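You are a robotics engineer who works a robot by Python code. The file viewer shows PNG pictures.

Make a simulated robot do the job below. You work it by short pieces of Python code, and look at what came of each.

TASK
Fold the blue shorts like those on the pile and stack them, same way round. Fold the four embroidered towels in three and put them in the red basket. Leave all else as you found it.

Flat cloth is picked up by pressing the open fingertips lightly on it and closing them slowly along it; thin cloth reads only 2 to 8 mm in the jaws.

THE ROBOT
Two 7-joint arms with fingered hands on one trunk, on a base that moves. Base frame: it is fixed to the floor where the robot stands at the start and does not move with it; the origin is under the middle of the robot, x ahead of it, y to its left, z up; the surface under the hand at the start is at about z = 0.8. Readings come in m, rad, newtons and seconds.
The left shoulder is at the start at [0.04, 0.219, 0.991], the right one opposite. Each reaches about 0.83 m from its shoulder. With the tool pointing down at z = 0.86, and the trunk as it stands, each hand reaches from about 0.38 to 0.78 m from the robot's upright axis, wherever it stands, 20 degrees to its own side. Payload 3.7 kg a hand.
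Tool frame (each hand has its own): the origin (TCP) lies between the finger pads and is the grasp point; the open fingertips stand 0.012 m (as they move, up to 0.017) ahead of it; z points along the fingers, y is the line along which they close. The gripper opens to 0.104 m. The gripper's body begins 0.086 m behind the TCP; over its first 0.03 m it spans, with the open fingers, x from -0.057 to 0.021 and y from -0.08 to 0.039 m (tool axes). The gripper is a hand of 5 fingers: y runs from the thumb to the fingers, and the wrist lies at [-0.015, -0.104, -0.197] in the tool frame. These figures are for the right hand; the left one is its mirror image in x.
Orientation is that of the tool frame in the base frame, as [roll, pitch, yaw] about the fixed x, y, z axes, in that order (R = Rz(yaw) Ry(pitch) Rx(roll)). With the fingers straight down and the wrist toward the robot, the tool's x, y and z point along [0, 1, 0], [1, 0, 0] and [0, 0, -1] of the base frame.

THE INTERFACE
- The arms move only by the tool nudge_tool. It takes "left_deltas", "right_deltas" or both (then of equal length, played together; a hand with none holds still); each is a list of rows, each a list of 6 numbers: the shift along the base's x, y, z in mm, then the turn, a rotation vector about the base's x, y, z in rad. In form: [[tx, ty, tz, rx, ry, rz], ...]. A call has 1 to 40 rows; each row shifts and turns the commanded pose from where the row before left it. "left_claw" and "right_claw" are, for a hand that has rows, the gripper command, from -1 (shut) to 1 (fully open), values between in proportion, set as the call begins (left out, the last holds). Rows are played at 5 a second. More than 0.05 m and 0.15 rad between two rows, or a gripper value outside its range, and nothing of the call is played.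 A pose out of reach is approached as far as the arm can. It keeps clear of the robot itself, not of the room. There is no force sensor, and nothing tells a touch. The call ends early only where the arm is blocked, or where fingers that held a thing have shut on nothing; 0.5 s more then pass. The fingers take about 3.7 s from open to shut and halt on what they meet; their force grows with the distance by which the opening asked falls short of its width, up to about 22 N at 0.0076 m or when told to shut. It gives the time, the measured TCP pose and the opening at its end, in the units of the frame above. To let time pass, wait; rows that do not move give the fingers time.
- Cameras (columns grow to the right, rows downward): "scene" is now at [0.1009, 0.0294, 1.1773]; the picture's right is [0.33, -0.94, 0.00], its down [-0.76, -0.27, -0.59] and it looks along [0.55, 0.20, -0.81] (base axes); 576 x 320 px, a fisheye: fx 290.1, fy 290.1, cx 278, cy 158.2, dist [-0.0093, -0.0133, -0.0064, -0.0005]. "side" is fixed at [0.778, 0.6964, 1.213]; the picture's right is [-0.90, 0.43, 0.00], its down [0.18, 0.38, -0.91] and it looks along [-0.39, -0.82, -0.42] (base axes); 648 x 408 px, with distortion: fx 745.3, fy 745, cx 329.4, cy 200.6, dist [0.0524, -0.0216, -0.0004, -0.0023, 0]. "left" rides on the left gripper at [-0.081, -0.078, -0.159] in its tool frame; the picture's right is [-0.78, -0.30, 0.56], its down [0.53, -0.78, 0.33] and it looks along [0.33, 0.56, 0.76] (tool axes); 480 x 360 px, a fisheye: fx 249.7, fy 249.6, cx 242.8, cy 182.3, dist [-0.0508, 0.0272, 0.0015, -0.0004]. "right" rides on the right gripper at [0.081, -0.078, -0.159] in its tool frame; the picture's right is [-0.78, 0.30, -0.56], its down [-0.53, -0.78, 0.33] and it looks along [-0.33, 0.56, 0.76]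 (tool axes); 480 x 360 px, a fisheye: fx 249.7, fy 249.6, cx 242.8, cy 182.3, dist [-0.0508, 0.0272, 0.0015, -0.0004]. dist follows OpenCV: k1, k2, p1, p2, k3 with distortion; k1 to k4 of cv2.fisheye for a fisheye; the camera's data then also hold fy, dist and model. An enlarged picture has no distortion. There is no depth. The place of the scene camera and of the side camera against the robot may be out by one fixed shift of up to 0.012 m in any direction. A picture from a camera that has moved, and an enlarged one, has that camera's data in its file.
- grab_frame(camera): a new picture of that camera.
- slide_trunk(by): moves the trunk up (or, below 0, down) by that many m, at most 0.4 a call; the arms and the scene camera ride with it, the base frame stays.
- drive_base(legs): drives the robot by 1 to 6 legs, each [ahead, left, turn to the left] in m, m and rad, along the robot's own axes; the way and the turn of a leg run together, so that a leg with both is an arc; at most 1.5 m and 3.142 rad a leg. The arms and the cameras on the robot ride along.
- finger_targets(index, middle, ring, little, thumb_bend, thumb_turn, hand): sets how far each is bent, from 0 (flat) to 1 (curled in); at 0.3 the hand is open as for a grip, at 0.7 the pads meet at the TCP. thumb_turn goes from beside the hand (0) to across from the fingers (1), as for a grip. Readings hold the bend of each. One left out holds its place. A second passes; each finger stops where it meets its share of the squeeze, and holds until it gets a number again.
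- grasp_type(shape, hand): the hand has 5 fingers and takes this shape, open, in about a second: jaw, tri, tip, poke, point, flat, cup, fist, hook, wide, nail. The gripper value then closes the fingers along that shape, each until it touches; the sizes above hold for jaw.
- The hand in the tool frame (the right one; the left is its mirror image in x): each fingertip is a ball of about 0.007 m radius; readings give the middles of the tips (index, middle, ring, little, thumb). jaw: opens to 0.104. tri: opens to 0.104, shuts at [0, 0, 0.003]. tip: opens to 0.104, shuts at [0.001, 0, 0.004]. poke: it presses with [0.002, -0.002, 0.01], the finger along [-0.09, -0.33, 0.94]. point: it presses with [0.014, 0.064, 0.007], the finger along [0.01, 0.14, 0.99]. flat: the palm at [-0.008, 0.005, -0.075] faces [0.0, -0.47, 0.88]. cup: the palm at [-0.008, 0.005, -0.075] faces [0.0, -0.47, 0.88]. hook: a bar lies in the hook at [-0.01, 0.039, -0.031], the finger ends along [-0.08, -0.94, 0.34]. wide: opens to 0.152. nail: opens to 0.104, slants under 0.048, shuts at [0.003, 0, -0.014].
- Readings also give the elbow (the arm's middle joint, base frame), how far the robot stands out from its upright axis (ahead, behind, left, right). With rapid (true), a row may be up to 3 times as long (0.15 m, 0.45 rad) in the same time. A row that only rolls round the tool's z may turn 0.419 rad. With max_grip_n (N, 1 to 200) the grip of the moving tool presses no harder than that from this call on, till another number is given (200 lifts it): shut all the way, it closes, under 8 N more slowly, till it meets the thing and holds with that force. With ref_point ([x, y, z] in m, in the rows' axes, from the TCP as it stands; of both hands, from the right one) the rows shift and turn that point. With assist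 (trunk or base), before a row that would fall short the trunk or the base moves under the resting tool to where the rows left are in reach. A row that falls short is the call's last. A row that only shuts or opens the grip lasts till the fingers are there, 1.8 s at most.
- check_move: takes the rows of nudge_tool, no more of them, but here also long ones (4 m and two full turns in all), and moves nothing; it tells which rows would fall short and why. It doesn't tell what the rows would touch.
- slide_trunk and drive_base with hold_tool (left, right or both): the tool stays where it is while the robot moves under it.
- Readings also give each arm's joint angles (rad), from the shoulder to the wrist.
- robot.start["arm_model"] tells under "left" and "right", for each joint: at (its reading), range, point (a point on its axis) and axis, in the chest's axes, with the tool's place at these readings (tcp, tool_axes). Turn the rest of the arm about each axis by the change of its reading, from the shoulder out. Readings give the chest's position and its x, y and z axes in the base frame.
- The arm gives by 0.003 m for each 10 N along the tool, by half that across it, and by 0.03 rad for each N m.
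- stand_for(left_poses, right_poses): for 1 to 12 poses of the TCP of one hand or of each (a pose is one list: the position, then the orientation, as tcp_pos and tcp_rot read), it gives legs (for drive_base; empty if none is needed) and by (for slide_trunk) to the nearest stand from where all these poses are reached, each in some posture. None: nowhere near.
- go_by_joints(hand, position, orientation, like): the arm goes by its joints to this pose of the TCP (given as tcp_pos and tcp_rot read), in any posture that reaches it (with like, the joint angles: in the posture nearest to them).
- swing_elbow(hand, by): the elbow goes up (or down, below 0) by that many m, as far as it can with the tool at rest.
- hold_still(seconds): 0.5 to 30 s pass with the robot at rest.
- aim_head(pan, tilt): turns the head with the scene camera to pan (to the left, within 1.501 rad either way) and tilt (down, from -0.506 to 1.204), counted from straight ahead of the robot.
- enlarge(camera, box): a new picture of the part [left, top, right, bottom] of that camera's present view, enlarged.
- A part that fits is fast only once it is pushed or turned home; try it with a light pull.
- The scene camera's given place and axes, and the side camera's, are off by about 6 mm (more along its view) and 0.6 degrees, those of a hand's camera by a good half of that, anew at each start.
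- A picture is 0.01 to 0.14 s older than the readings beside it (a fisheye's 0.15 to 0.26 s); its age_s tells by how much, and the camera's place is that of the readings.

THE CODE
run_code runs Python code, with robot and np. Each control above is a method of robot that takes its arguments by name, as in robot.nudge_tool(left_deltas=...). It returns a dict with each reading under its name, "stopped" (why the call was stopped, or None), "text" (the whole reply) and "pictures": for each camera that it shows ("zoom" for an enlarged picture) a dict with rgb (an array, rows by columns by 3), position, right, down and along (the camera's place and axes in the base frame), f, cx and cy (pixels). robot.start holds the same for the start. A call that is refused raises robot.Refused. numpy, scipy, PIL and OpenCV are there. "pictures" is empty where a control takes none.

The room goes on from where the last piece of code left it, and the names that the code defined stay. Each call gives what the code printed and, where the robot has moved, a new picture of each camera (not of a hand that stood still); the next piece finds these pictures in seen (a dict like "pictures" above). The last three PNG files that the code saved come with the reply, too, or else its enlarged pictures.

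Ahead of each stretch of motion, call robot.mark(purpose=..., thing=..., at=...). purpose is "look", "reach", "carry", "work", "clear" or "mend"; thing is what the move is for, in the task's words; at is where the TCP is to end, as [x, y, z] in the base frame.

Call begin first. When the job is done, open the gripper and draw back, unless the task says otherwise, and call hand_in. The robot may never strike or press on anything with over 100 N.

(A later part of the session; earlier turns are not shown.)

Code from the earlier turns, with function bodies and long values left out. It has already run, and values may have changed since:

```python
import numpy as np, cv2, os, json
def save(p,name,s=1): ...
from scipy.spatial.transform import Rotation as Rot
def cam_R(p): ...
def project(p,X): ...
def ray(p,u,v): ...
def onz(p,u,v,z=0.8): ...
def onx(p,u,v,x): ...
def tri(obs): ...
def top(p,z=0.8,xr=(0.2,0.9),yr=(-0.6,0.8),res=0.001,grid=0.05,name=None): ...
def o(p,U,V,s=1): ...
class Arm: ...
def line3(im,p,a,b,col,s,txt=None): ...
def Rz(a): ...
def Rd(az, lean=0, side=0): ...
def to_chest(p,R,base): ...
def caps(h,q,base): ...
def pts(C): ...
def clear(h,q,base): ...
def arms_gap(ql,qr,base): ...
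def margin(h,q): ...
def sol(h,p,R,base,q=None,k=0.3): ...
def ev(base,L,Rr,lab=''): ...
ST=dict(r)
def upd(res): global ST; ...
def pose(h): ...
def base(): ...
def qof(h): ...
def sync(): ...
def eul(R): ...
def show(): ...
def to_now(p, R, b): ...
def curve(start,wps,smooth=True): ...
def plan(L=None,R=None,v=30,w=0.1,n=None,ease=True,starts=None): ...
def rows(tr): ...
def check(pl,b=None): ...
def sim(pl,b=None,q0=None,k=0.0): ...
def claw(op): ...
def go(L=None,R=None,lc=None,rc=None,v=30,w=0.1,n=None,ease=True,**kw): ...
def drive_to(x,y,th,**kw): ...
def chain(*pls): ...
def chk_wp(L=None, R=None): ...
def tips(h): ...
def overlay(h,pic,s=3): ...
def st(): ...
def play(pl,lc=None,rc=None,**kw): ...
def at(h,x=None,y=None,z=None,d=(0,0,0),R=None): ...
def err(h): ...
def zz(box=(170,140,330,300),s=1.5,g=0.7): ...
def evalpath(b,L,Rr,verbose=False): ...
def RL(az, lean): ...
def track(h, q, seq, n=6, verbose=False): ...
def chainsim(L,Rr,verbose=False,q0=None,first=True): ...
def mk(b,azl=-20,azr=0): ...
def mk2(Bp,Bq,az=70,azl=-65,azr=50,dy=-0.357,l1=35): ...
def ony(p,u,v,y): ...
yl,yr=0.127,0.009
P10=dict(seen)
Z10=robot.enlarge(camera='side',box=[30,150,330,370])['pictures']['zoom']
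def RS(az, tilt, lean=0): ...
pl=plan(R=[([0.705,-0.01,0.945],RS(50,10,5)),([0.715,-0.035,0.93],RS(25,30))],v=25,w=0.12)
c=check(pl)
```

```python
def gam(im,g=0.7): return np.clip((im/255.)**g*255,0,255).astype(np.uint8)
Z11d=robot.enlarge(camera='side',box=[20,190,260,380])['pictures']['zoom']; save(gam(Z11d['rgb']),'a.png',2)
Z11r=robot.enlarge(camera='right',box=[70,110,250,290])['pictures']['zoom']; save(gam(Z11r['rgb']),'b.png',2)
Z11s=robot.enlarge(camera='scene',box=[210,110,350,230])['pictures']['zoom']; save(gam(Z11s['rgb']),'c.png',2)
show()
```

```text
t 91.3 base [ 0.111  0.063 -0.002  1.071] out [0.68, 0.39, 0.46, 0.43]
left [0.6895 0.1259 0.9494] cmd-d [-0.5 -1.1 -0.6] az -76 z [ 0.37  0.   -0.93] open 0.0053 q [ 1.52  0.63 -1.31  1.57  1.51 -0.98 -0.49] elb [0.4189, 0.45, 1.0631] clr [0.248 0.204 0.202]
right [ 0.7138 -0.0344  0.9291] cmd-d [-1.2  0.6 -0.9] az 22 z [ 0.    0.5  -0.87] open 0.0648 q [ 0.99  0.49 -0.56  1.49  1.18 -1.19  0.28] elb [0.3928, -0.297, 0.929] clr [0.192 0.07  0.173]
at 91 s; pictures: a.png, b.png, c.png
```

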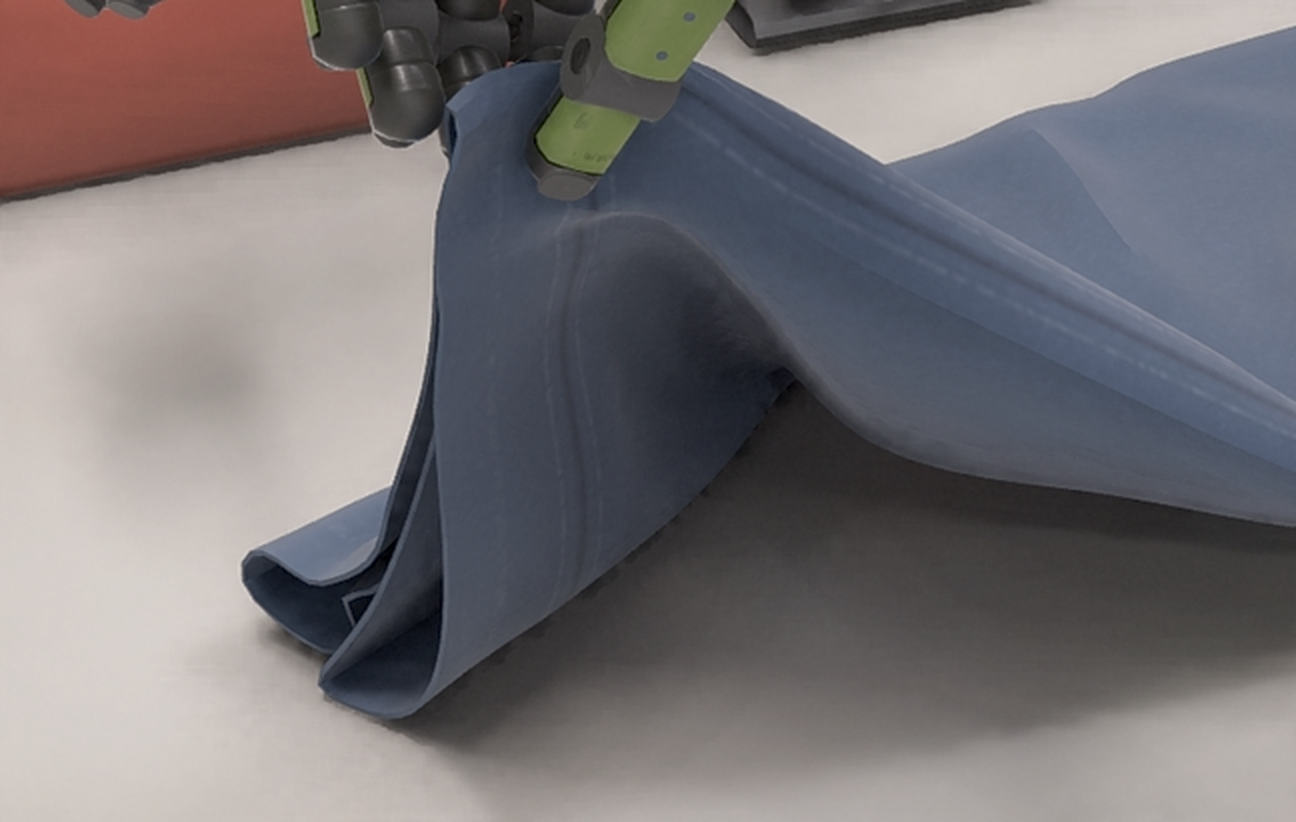

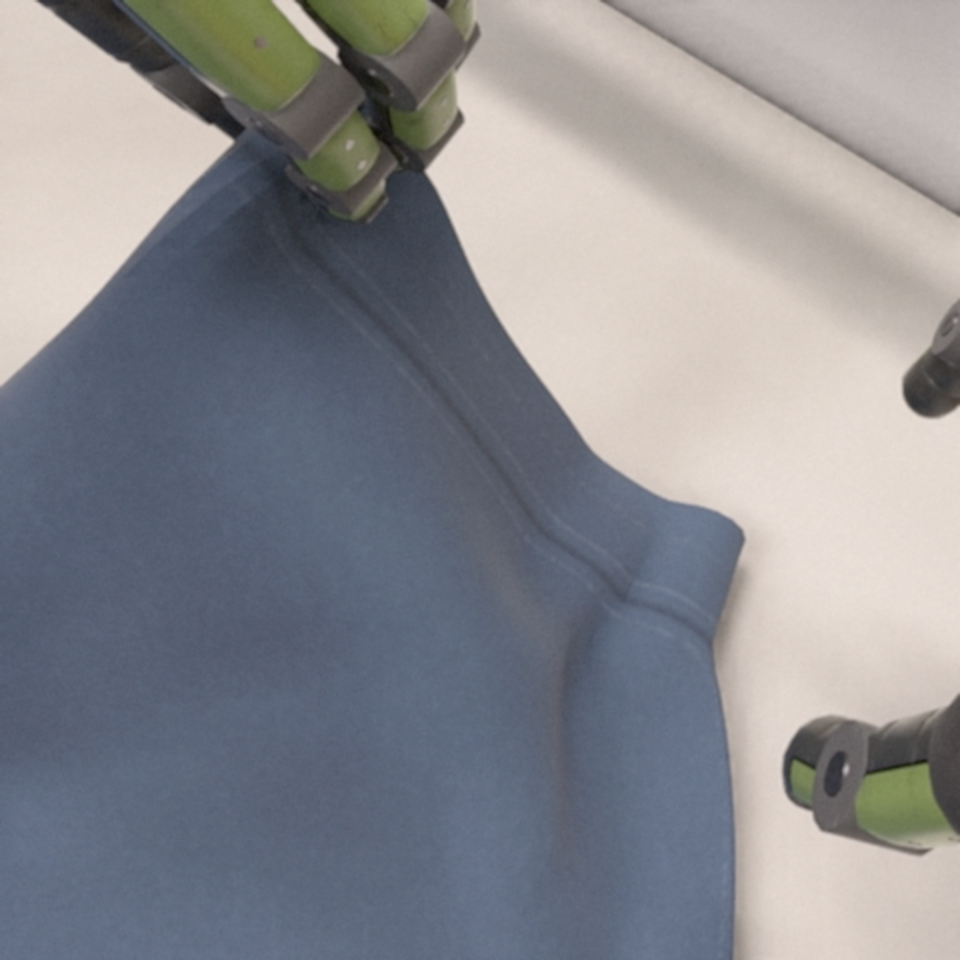

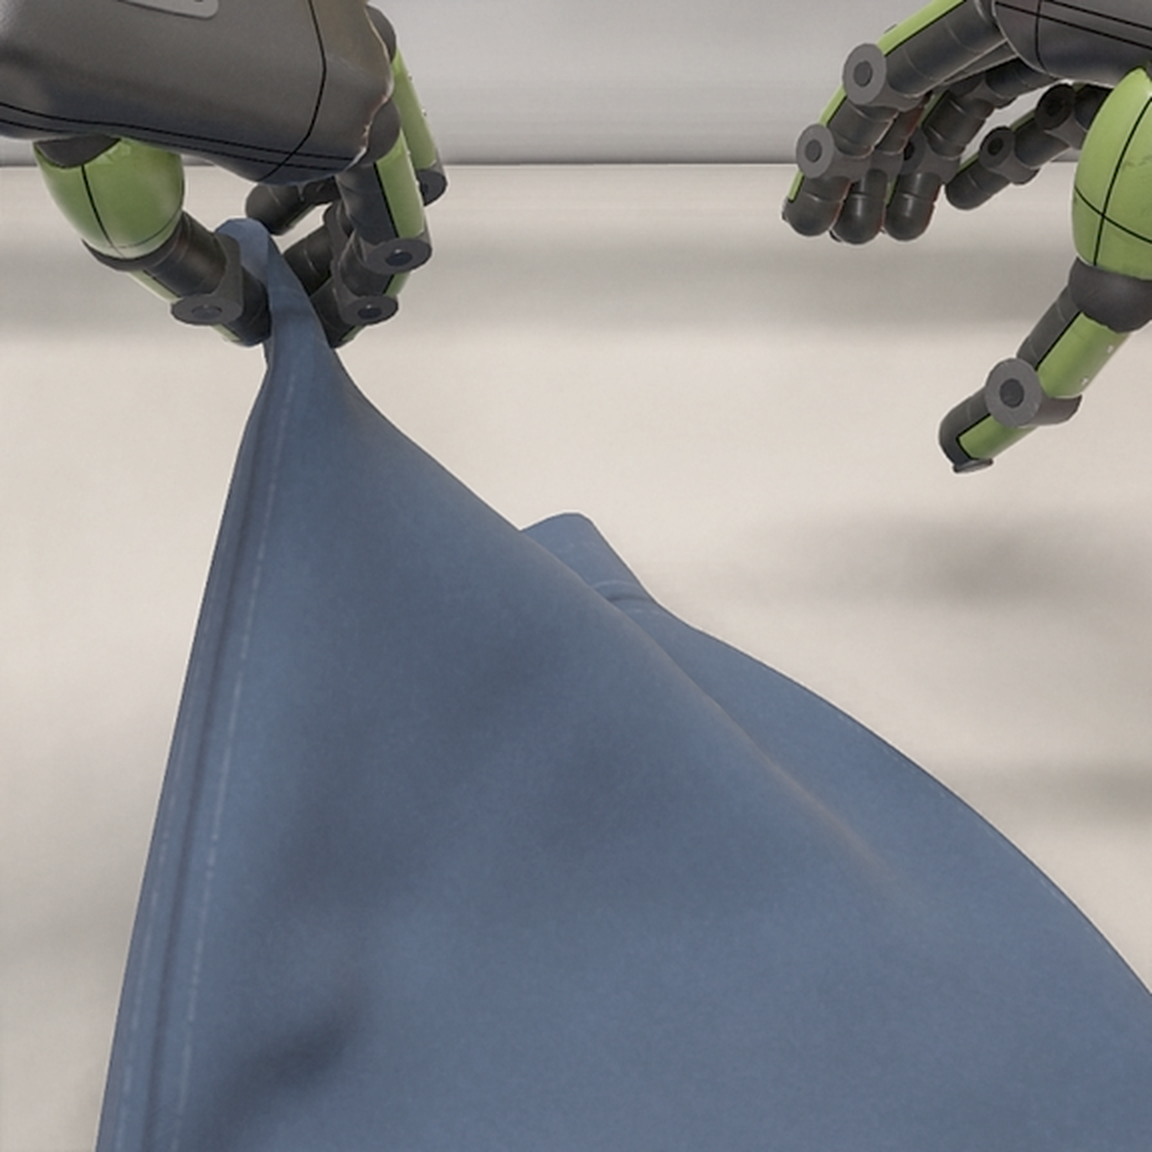

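```python
print('top corner',tri([o(Z11d,245,570,2),o(Z11r,744,535,2),o(Z11s,578,516,2)]))
print('top bend',tri([o(Z11d,385,545,2),o(Z11r,592,452,2)]))
print('top edge hi',tri([o(Z11d,438,230,2),o(Z11r,435,190,2)]))
for U,V in [(320,683),(400,716)]: print(onz(*o(Z11d,U,V,2),z=0.803),onz(*o(Z11d,U,V,2),z=0.812))
print(ony(*o(Z11d,442,550,2),0.125))
def RT(zdir,ydir):
    z=np.array(zdir,float); z/=np.linalg.norm(z); y=np.array(ydir,float); y-=z*(y@z); y/=np.linalg.norm(y); return np.stack([np.cross(y,z),y,z],1)
b=base()
for tilt,lean in [(60,-30),(65,-35),(70,-35),(65,-42)]:
    Rg=RS(0,tilt,lean); G=np.array([0.70,0.112,0.875]); pre=G-0.06*Rg[:,2]
    Lh=at('left',z=0.985)
    L=[(*Lh,b),(*Lh,b)]; Rr=[(pre,Rg,b),(G,Rg,b)]
    print(tilt,lean,np.round(Rg[:,1],2),np.round(Rg[:,2],2),chainsim(L,Rr)[0],chk_wp(L,Rr))
```

```text
top corner (array([0.7582, 0.0499, 0.8133]), [0.0034, 0.0046, 0.0043])
top bend (array([0.7319, 0.0896, 0.8366]), [0.0034, 0.0034])
top edge hi (array([0.7156, 0.1228, 0.9232]), [0.0029, 0.0029])
[0.7456 0.086  0.803 ] [0.7464 0.0994 0.812 ]
[0.7323 0.1051 0.803 ] [0.7333 0.118  0.812 ]
[0.721  0.125  0.8529]
60 -30 [ 0.87  0.43 -0.25] [-0.5   0.75 -0.43] [0.    0.246 0.206 0.2   0.952 0.    0.148 0.069 0.109 0.495 0.052] every row is in reach
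65 -35 [ 0.82  0.52 -0.24] [-0.57  0.74 -0.35] [0.    0.246 0.206 0.2   0.952 0.008 0.145 0.064 0.107 0.096 0.07 ] right hand would fall short: row 1 (row 1: the arm is stretched; short by 0.008 m and 0.07 rad; another posture of the arm reaches the last pose; with assist the robot looks for a place from which the rows are in reach)
70 -35 [ 0.82  0.54 -0.2 ] [-0.57  0.77 -0.28] [0.    0.246 0.206 0.2   0.952 0.01  0.145 0.055 0.104 0.096 0.082] right hand would fall short: row 1 (row 1: the arm is stretched; short by 0.011 m and 0.087 rad; another posture of the arm reaches the last pose; with assist the robot looks for a place from which the rows are in reach)
65 -42 [ 0.74  0.61 -0.28] [-0.67  0.67 -0.31] [0.    0.246 0.206 0.2   0.952 0.033 0.144 0.064 0.107 0.24  0.071] right hand would fall short: row 1, 2 (row 1: the arm is stretched; short by 0.03 m and 0.244 rad; the last pose is in reach with the trunk moved by -0.1 m; with assist the robot looks for a place from which the rows are in reach)
at 91 s; pictures: scene, side
```

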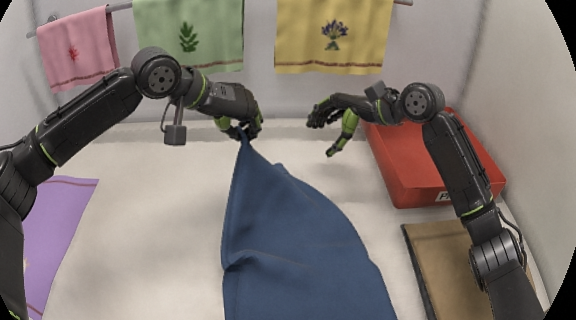

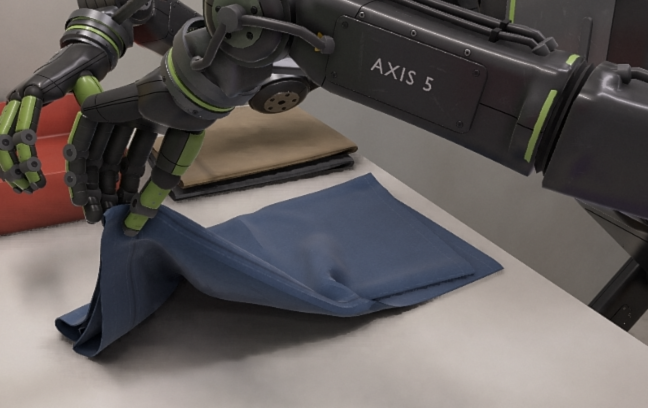

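```python
Rg=RS(0,62,-35)
pl=plan(L=[([0.645,0.12,0.992],RL(-75,28))],R=[([0.70,0.025,0.915],Rg)],v=18,w=0.1); c=check(pl); print(c); sim(pl)
if 'every row' in c:
    play(pl,rc=0.075); st()
    Z12d=robot.enlarge(camera='side',box=[20,130,300,360])['pictures']['zoom']; save(gam(Z12d['rgb']),'a.png',2)
    Z12r=robot.enlarge(camera='right',box=[90,80,330,320])['pictures']['zoom']; save(gam(Z12r['rgb']),'b.png',2)
    Z12s=robot.enlarge(camera='scene',box=[210,100,350,230])['pictures']['zoom']; save(gam(Z12s['rgb']),'c.png',1.5)
```

```text
every row is in reach
 sim left maxerr 0.000 minclr(wall,tab,chest) [0.246 0.203 0.195] margin 0.69 qend [ 1.58  0.71 -1.3   1.83  1.39 -0.99 -0.3 ]
 sim right maxerr 0.000 minclr(wall,tab,chest) [0.173 0.07  0.136] margin 0.51 qend [ 1.14  0.21 -0.5   0.75  1.6  -1.5   0.27]
 gap 0.107
t 94.1 left z 0.9925 d [-0.1 -0.4  0.5] rot [0.001 0.005 0.001] op 0.0053 tipz [0.003, 0.0048, -0.0004, -0.0117, 0.0025]
 right z 0.9148 d [-1.3  1.7 -0.2] rot [-0.     0.001 -0.   ] op 0.0745 tipz [0.0039, 0.0034, -0.0002, -0.0138, 0.0033]
at 94 s; pictures: scene, right, left, side, a.png, b.png, c.png
```

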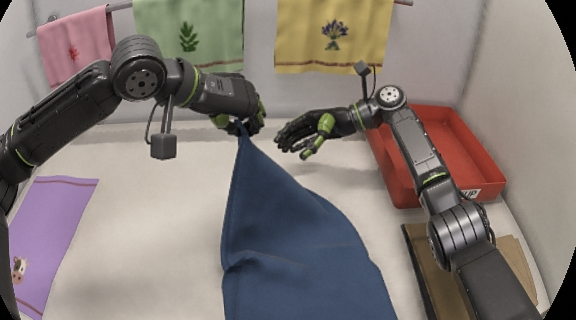

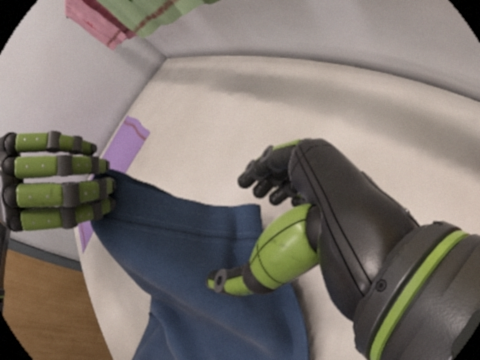

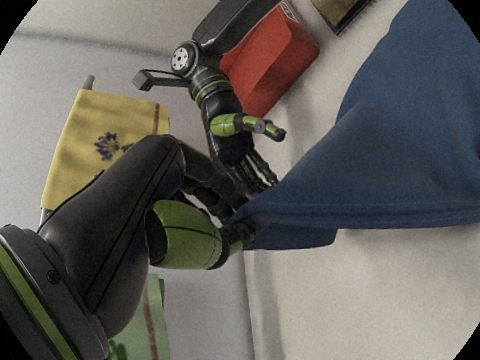

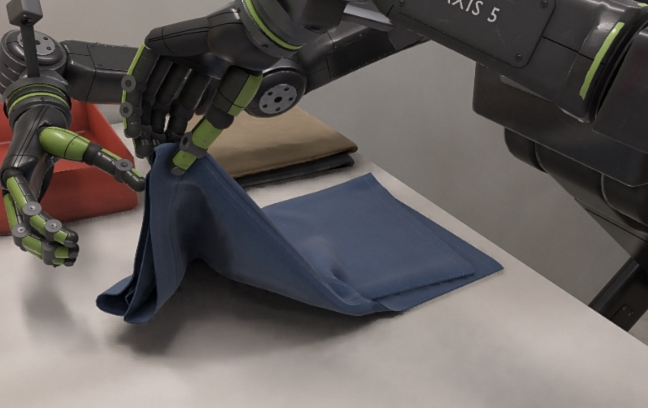

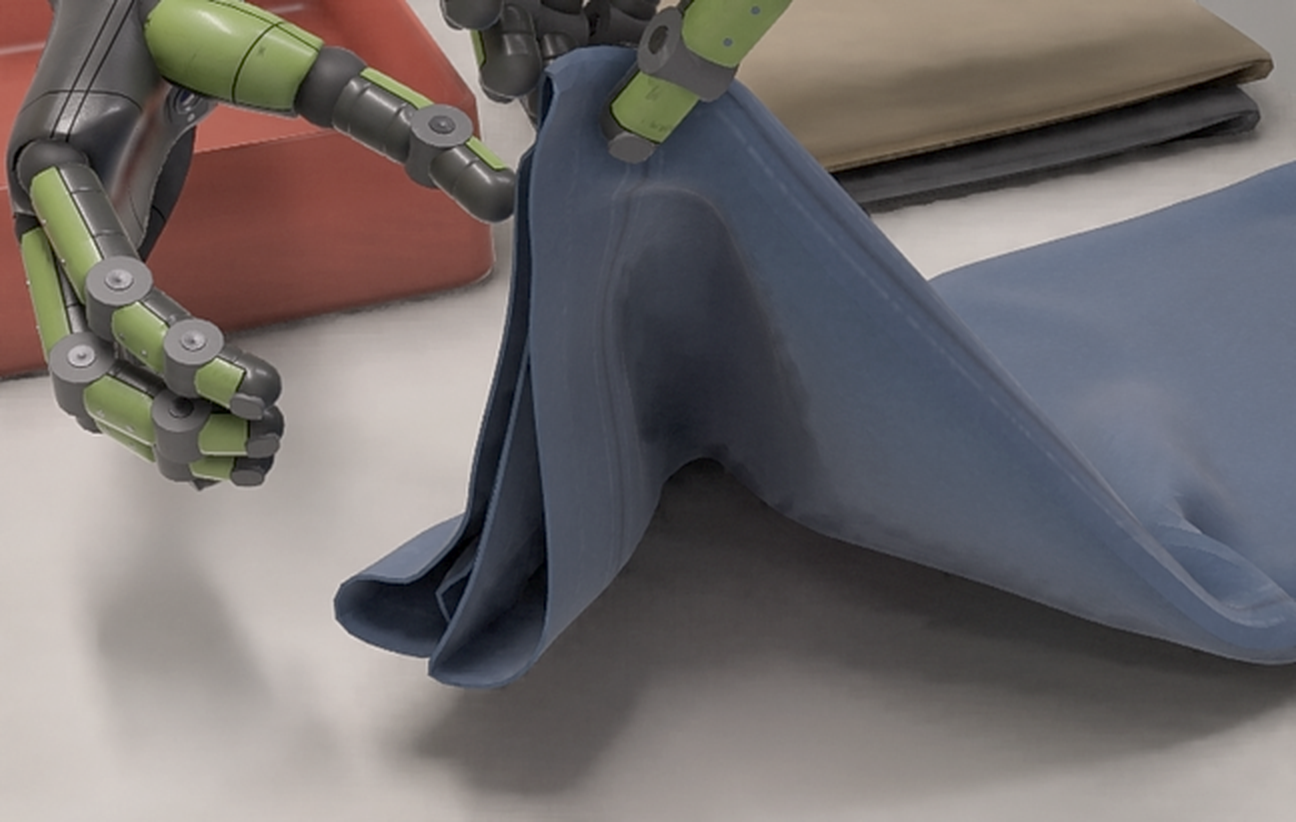

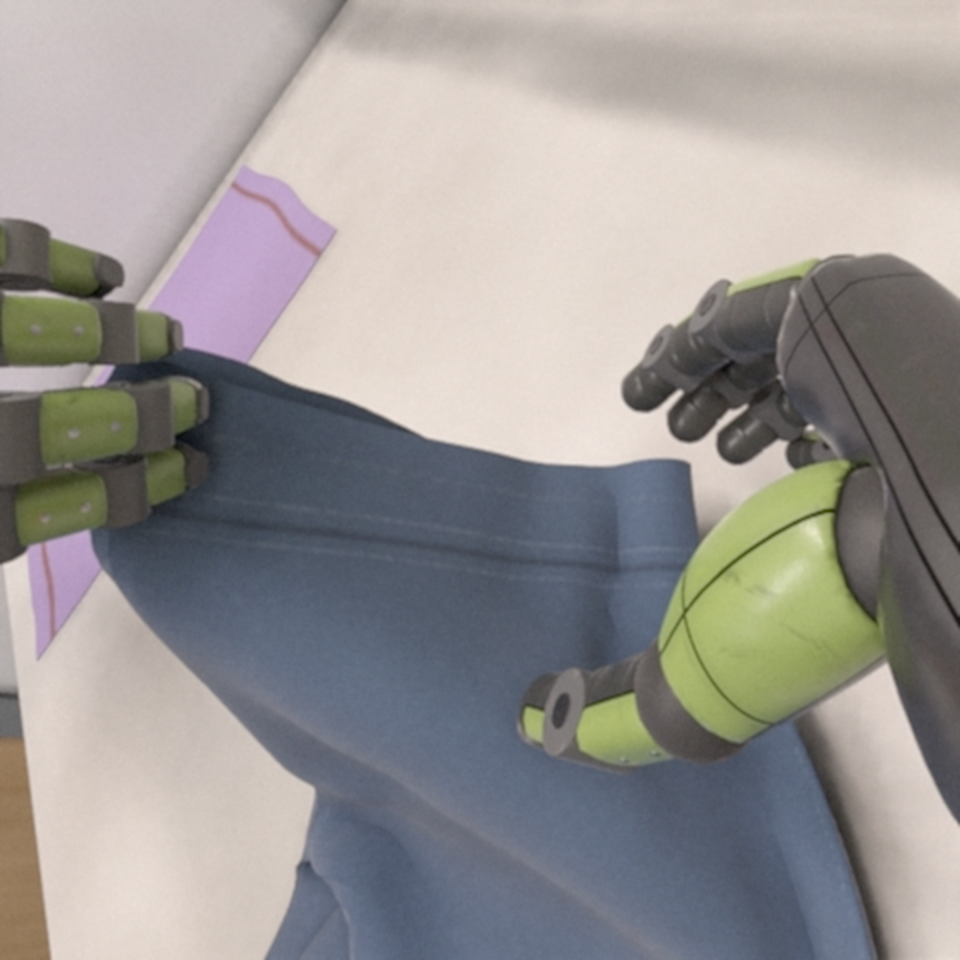

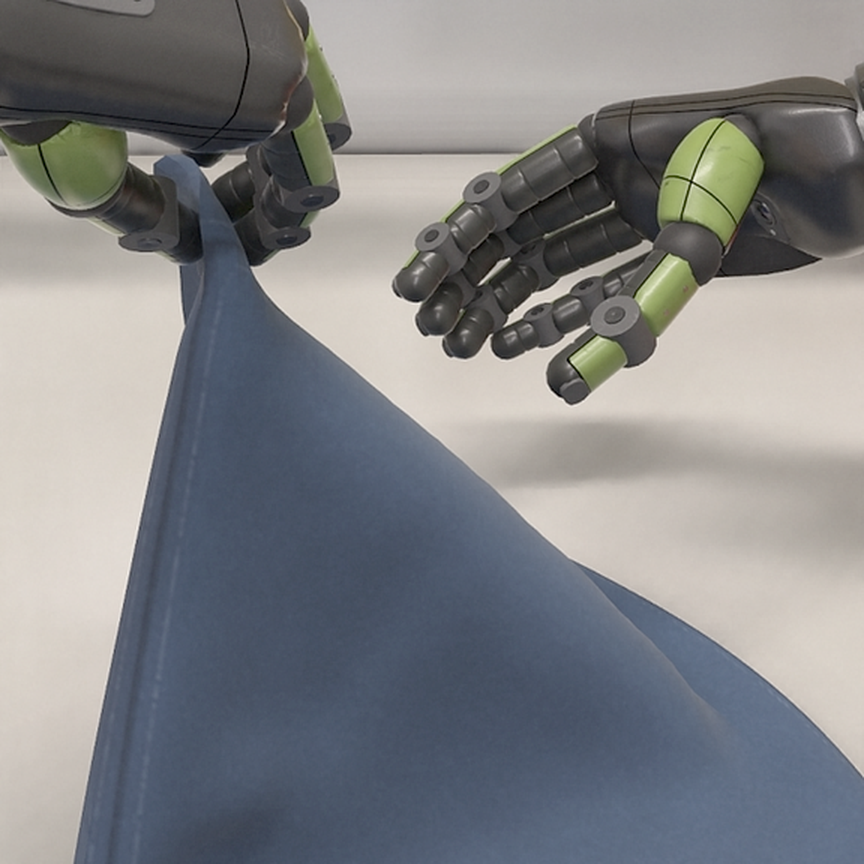

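```python
Z12l=robot.enlarge(camera='left',box=[220,150,380,290])['pictures']['zoom']; 
print('top bend',tri([o(Z12d,467,510,2),o(Z12r,530,462,2)]))
print('top corner',tri([o(Z12d,336,600,2),o(Z12r,688,463,2)]))
im=gam(cv2.resize(Z12l['rgb'],None,fx=2,fy=2,interpolation=cv2.INTER_CUBIC),0.55)
for (U,V),col in [((547,620),(255,0,0)),((540,450),(0,255,0)),((430,672),(255,255,0)),((520,680),(0,255,255))]:
    for y in np.arange(0.08,0.171,0.01):
        X=ony(*o(Z12d,U,V,2),y); u=(project(Z12l,X)+.5)*2-.5
        cv2.circle(im,tuple(u.astype(int)),3,col,-1); cv2.putText(im,f'{y*100:.0f}',tuple(u.astype(int)+4),0,0.4,col,1)
    print(U,V,ony(*o(Z12d,U,V,2),0.10),ony(*o(Z12d,U,V,2),0.13))
save(im,'a.png')
print(tips('right'))
```

```text
top bend (array([0.69  , 0.1074, 0.8797]), [0.0001, 0.0001])
top corner (array([0.721 , 0.0753, 0.8438]), [0.0005, 0.0005])
547 620 [0.6723 0.1    0.8387] [0.6777 0.13   0.8575]
540 450 [0.6692 0.1    0.888 ] [0.6747 0.13   0.9043]
430 672 [0.703  0.1    0.8316] [0.7068 0.13   0.8508]
520 680 [0.681  0.1    0.8228] [0.6858 0.13   0.8424]
[[0.732  0.0544 0.907 ]
 [0.7333 0.0467 0.8919]
 [0.7355 0.0363 0.8784]
 [0.7444 0.0199 0.8696]
 [0.6592 0.0059 0.926 ]]
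at 94 s; pictures: a.png
```

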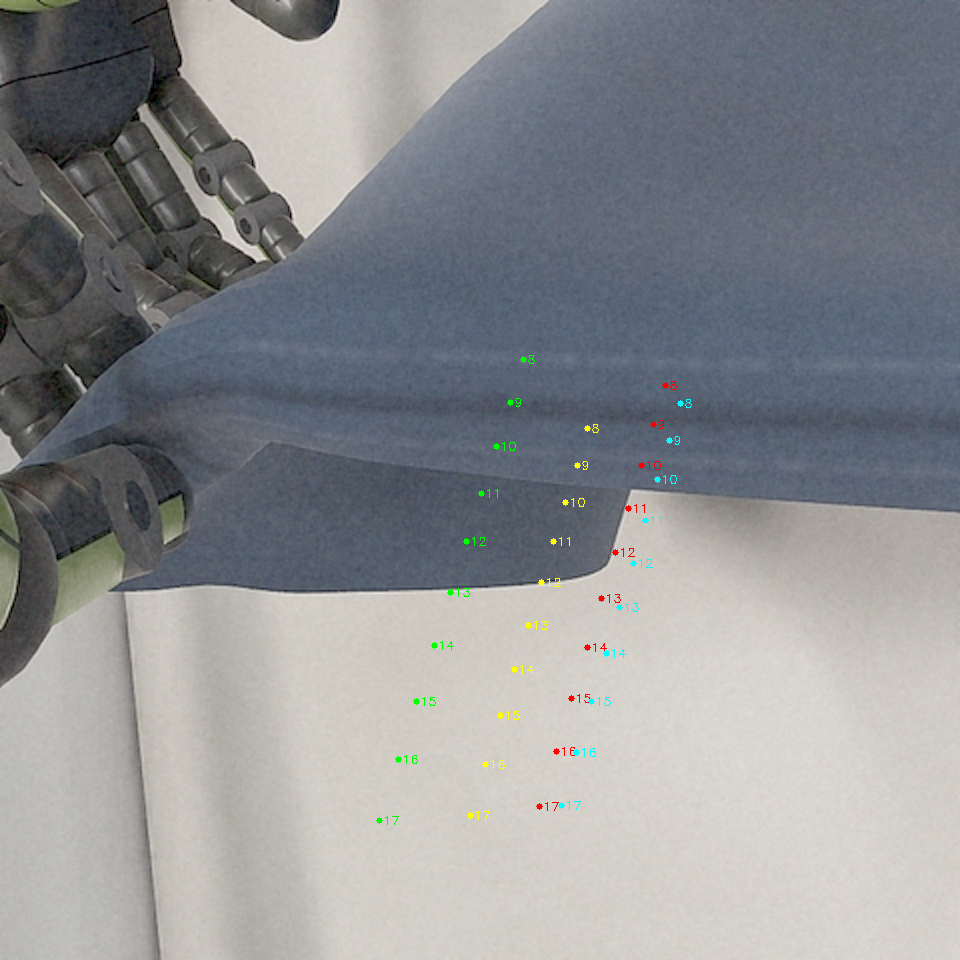

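```python
Rg=RS(0,66,-42)
pl=plan(R=[([0.697,0.085,0.90],RS(0,64,-38)),([0.692,0.127,0.893],Rg),([0.668,0.131,0.892],Rg)],v=14,w=0.08); c=check(pl); print(c); sim(pl)
if 'every row' in c:
    play(pl,rc=0.06); st(); print(tips('right'))
    save(gam(robot.enlarge(camera='side',box=[60,150,280,360])['pictures']['zoom']['rgb']),'a.png',1.5)
    save(gam(robot.enlarge(camera='right',box=[150,120,330,300])['pictures']['zoom']['rgb']),'b.png',1.5)
```

```text
every row is in reach
 sim right maxerr 0.000 minclr(wall,tab,chest) [0.173 0.077 0.102] margin 0.17 qend [ 1.1   0.01 -0.51  0.67  1.59 -1.44  0.25]
t 97.5 left z 0.9924 d [-0.5  0.   0.4] rot [ 0.001 -0.    -0.   ] op 0.0053 tipz [0.003, 0.0048, -0.0004, -0.0117, 0.0025]
 right z 0.8912 d [-1.5  1.4 -0.8] rot [-0.001 -0.001 -0.001] op 0.0598 tipz [0.005, 0.0036, 0.0003, -0.0113, 0.0027]

[[0.6908 0.1611 0.8853]
 [0.6911 0.1525 0.8702]
 [0.6945 0.1443 0.8552]
 [0.7008 0.1294 0.8462]
 [0.6364 0.111  0.9006]]
at 98 s; pictures: scene, right, side, a.png, b.png
```

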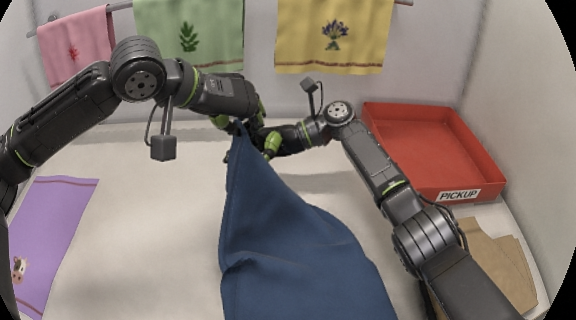

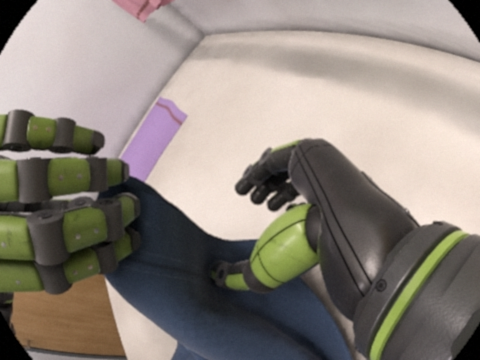

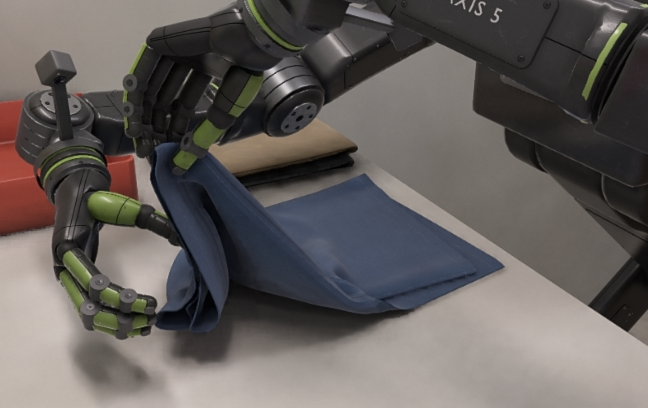

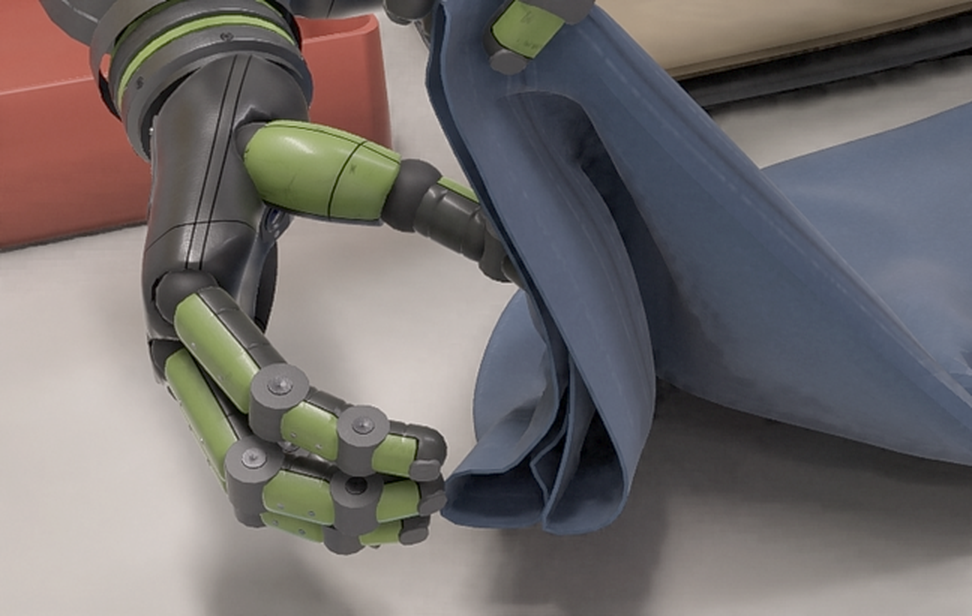

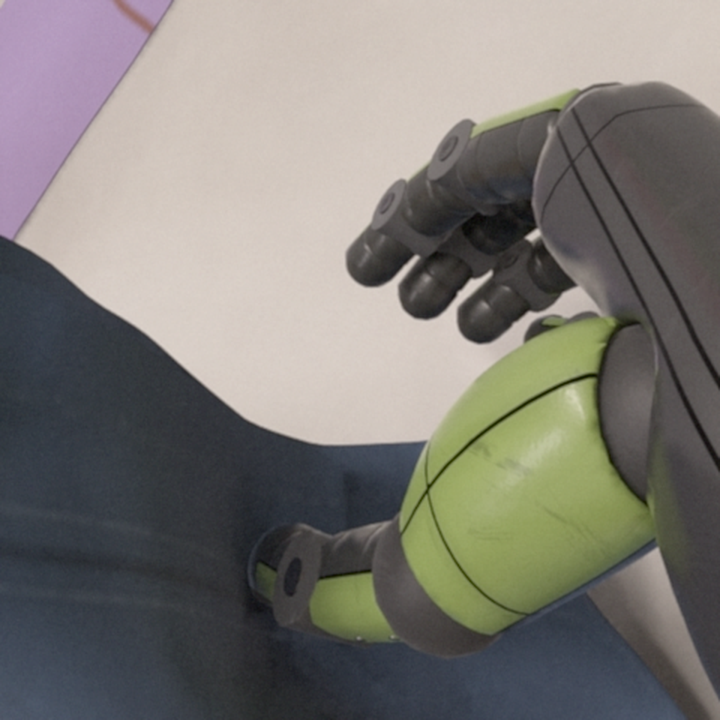

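```python
Zd=robot.enlarge(camera='side',box=[60,150,280,360])['pictures']['zoom']; Zr=robot.enlarge(camera='right',box=[150,120,330,300])['pictures']['zoom']
Zl=robot.enlarge(camera='left',box=[220,150,400,330])['pictures']['zoom']; Zs=robot.enlarge(camera='scene',box=[205,110,305,200])['pictures']['zoom']
def epi(A,U,V,s,B,ys,im,s2,col):
    for y in ys:
        X=ony(*o(A,U,V,s),y); u=(project(B,X)+.5)*s2-.5
        if abs(u).max()<5000: cv2.circle(im,tuple(u.astype(int)),3,col,-1); cv2.putText(im,f'{y*100:.0f}',tuple(u.astype(int)+4),0,0.4,col,1)
ims=[]
for B in (Zr,Zl):
    im=gam(cv2.resize(B['rgb'],None,fx=1.7,fy=1.7,interpolation=cv2.INTER_CUBIC),0.55)
    for (U,V),col in [((546,350),(255,0,0)),((590,385),(0,255,0)),((628,480),(255,255,0)),((535,440),(0,255,255))]:
        epi(Zd,U,V,1.5,B,np.arange(0.09,0.181,0.01),im,1.7,col)
    for t in tips('right'): cv2.circle(im,tuple(((project(B,t)+.5)*1.7).astype(int)),5,(255,0,255),1)
    ims.append(im)
save(np.hstack(ims),'a.png'); save(gam(Zs['rgb']),'b.png',1.5)
for U,V in [(546,350),(590,385),(628,480),(535,440)]: print(ony(*o(Zd,U,V,1.5),0.12),ony(*o(Zd,U,V,1.5),0.15))
```

```text
[0.6398 0.12   0.8773] [0.647  0.15   0.8948]
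[0.6271 0.12   0.8617] [0.6349 0.15   0.8799]
[0.6172 0.12   0.824 ] [0.6256 0.15   0.8442]
[0.6457 0.12   0.8467] [0.6526 0.15   0.8658]
at 98 s; pictures: a.png, b.png
```

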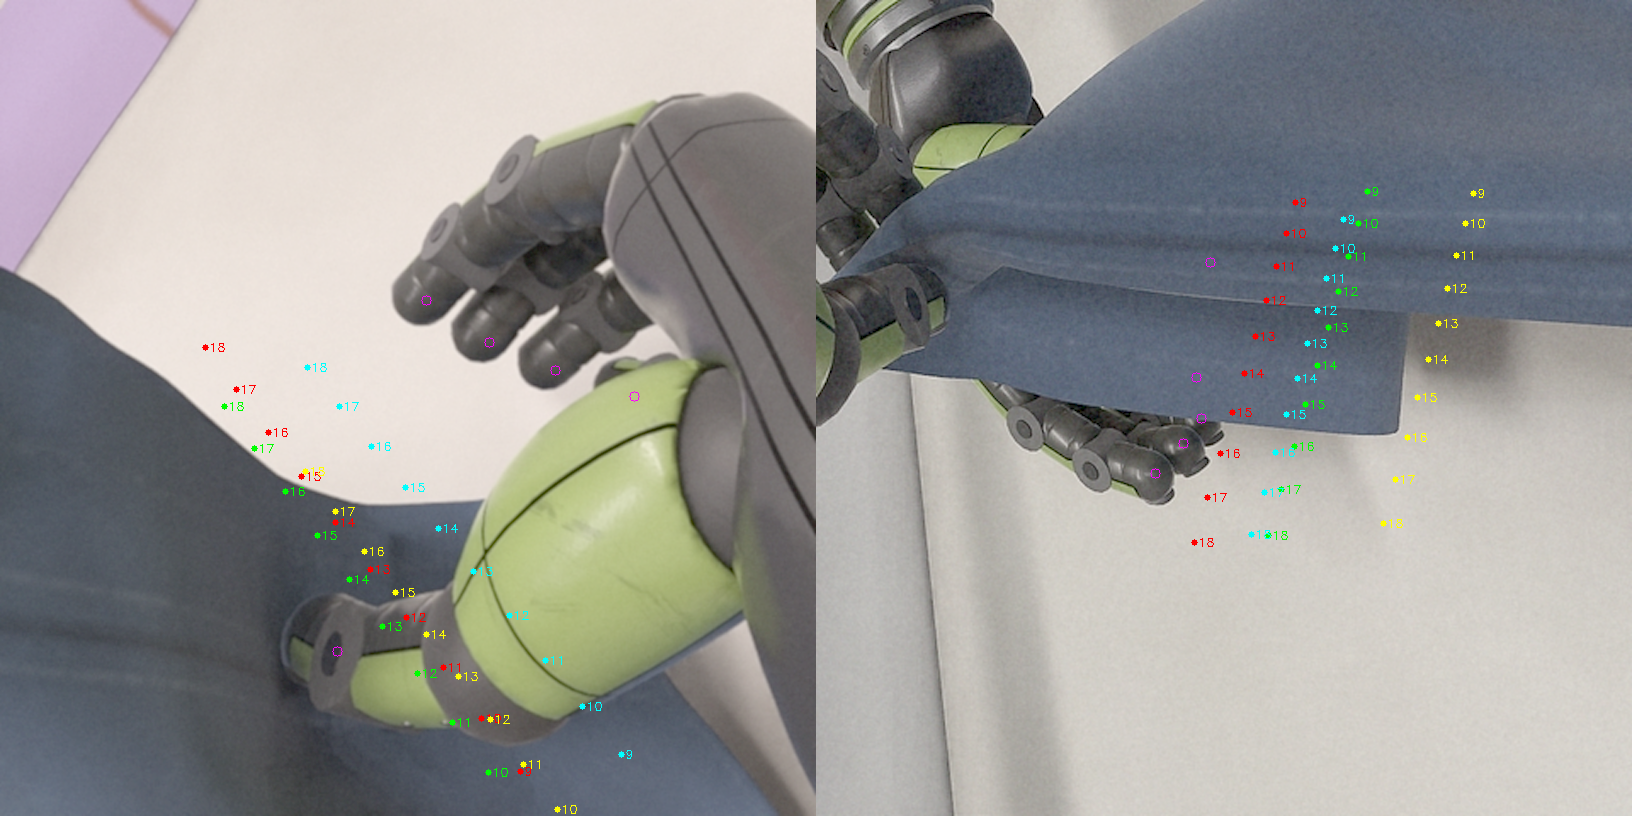

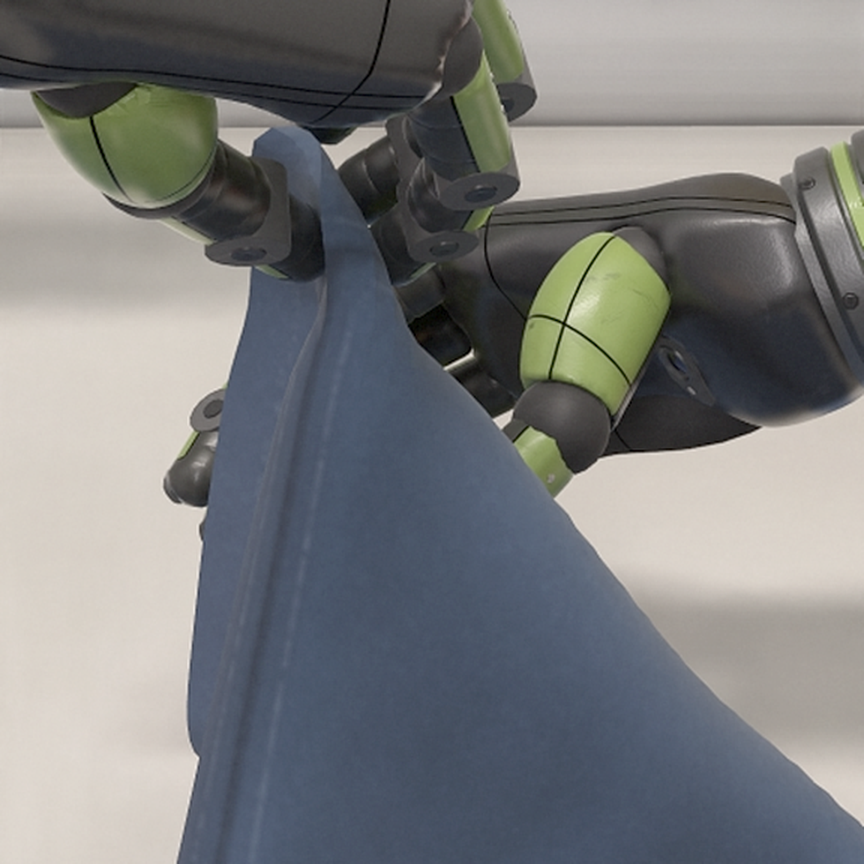

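```python
pl=plan(L=[at('left'),([0.67,0.11,0.97],RL(-75,24)),([0.705,0.115,0.91],RL(-76,14)),([0.727,0.13,0.855],Rd(-78,12)),([0.733,0.135,0.825],Rd(-78,18))],
        R=[([0.69,0.07,0.90],RS(0,62,-35)),([0.71,0.0,0.915],RS(15,45,-20)),([0.715,-0.04,0.91],RS(40,25,-5)),([0.715,-0.04,0.89],RS(60,10,0)),([0.715,-0.03,0.875],Rd(72,3))],v=22,w=0.12)
c=check(pl); print(c); sim(pl)
if 'every row' in c:
    play(pl,rc=0.075); st()
    Zr=robot.enlarge(camera='right',box=[130,120,330,320])['pictures']['zoom']; Zl=robot.enlarge(camera='left',box=[170,30,350,260])['pictures']['zoom']
    a=[top(k,z=0.808,xr=(0.6,0.82),yr=(-0.12,0.2),res=0.0004,grid=0.02) for k in (Zl,Zr)]
    save(gam(np.hstack(a)),'a.png'); save(gam(robot.enlarge(camera='side',box=[0,240,200,408])['pictures']['zoom']['rgb']),'b.png',1.5)
```

```text
every row is in reach
 sim left maxerr 0.000 minclr(wall,tab,chest) [0.181 0.072 0.164] margin 0.69 qend [ 1.24  0.4  -1.13  0.85  2.01 -1.11 -1.18]
 sim right maxerr 0.000 minclr(wall,tab,chest) [0.174 0.077 0.107] margin 0.44 qend [ 1.21  0.36 -0.81  1.07  1.42 -1.4  -0.75]
 gap 0.065
t 102.1 left z 0.8252 d [-0.2 -0.8  0.2] rot [0.001 0.001 0.003] op 0.0053 tipz [0.003, 0.0057, -0.0004, -0.0117, 0.0016]
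 right z 0.8745 d [-1.1  0.9 -0.5] rot [0.003 0.001 0.001] op 0.0717 tipz [0.0036, 0.0041, 0.0005, -0.0131, 0.0021]
at 103 s; pictures: scene, right, left, side, a.png, b.png
```

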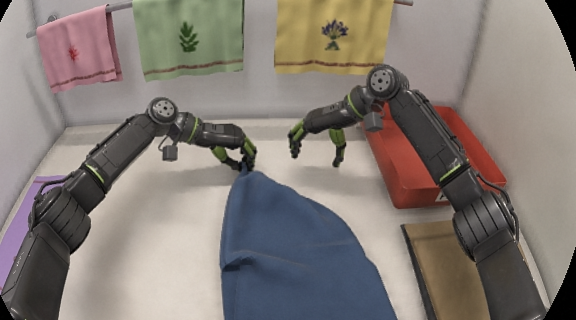

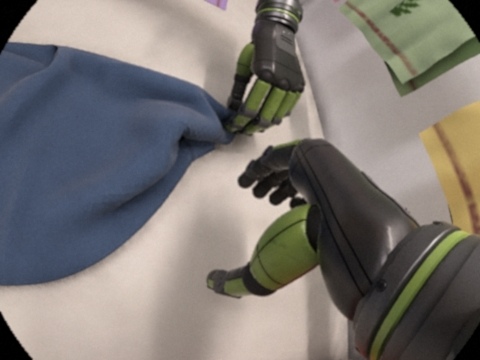

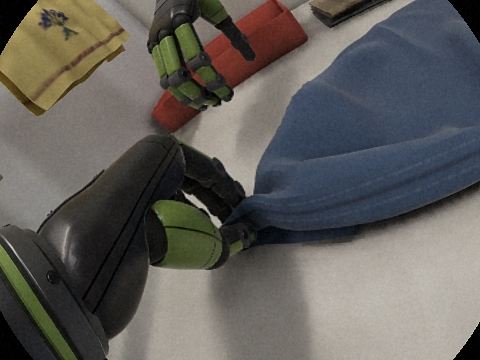

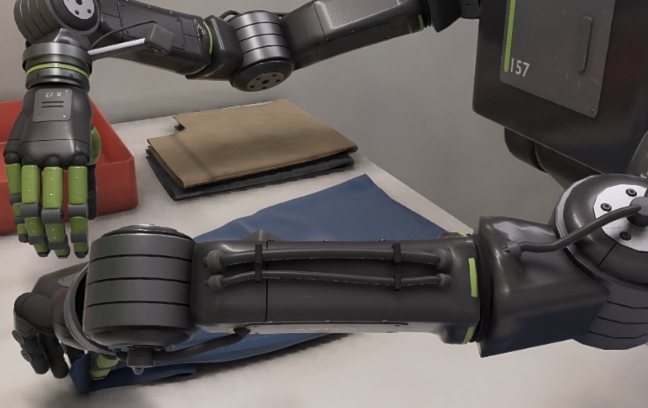

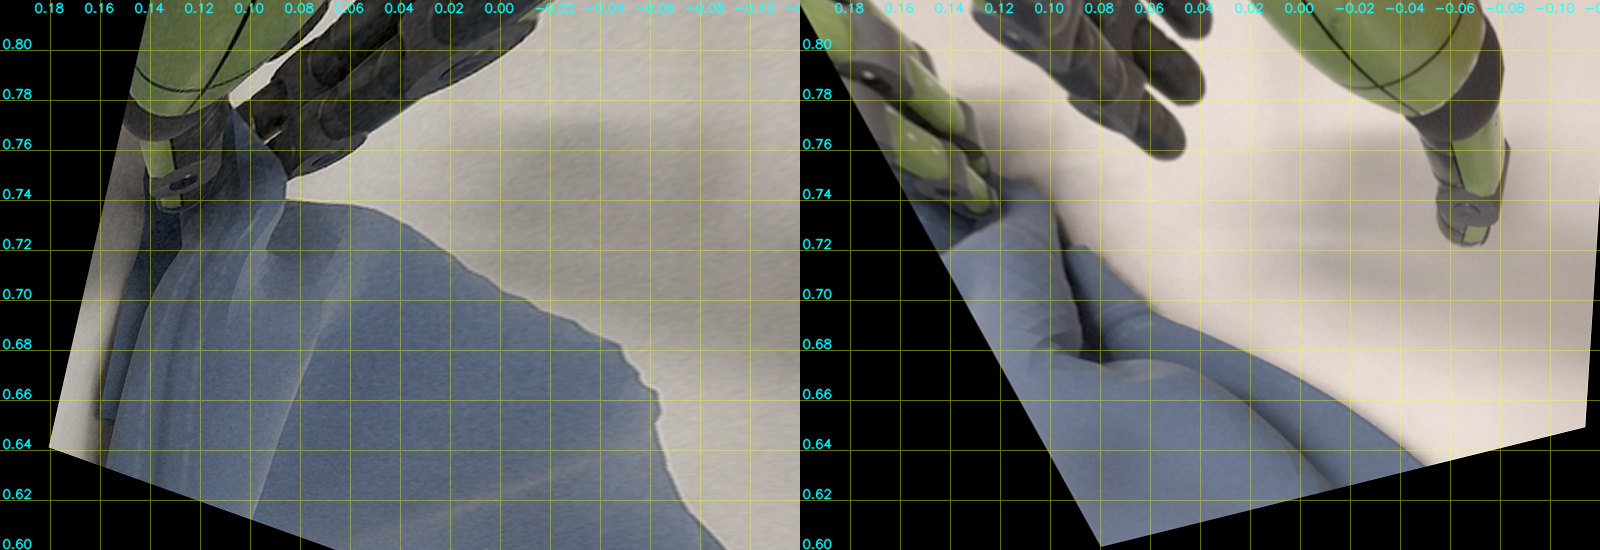

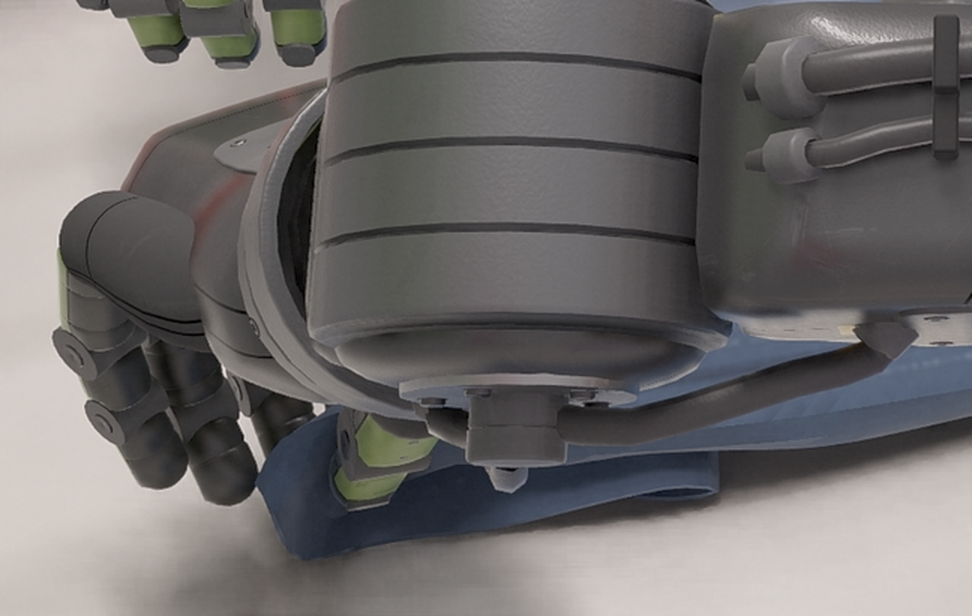

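```python
pl=plan(L=[([0.725,0.125,0.88],Rd(-78,12)),([0.69,0.10,0.97],RL(-76,20)),([0.665,0.075,1.03],RL(-75,32))],
        R=[([0.70,-0.05,0.885],Rd(68,3)),([0.67,-0.09,0.91],Rd(60,3)),([0.66,-0.10,0.92],Rd(55,3))],v=22,w=0.12)
c=check(pl); print(c); sim(pl)
if 'every row' in c:
    play(pl); st()
    save(gam(robot.enlarge(camera='side',box=[20,80,420,380])['pictures']['zoom']['rgb']),'b.png',2)
```

```text
every row is in reach
 sim left maxerr 0.000 minclr(wall,tab,chest) [0.181 0.072 0.163] margin 0.80 qend [ 1.67  0.56 -1.32  1.72  1.34 -0.99 -0.25]
 sim right maxerr 0.000 minclr(wall,tab,chest) [0.165 0.11  0.159] margin 0.58 qend [ 1.12  0.65 -0.71  1.56  1.36 -1.43 -0.28]
 gap 0.086
t 105.7 left z 1.0308 d [-0.4 -1.4  0.8] rot [ 0.004  0.003 -0.002] op 0.0053 tipz [0.003, 0.0048, -0.0004, -0.0117, 0.0016]
 right z 0.9193 d [-1.1  0.4 -0.7] rot [ 0.005 -0.001  0.002] op 0.0717 tipz [0.0036, 0.0041, 0.0005, -0.0131, 0.0021]
at 106 s; pictures: scene, right, left, side, b.png
```

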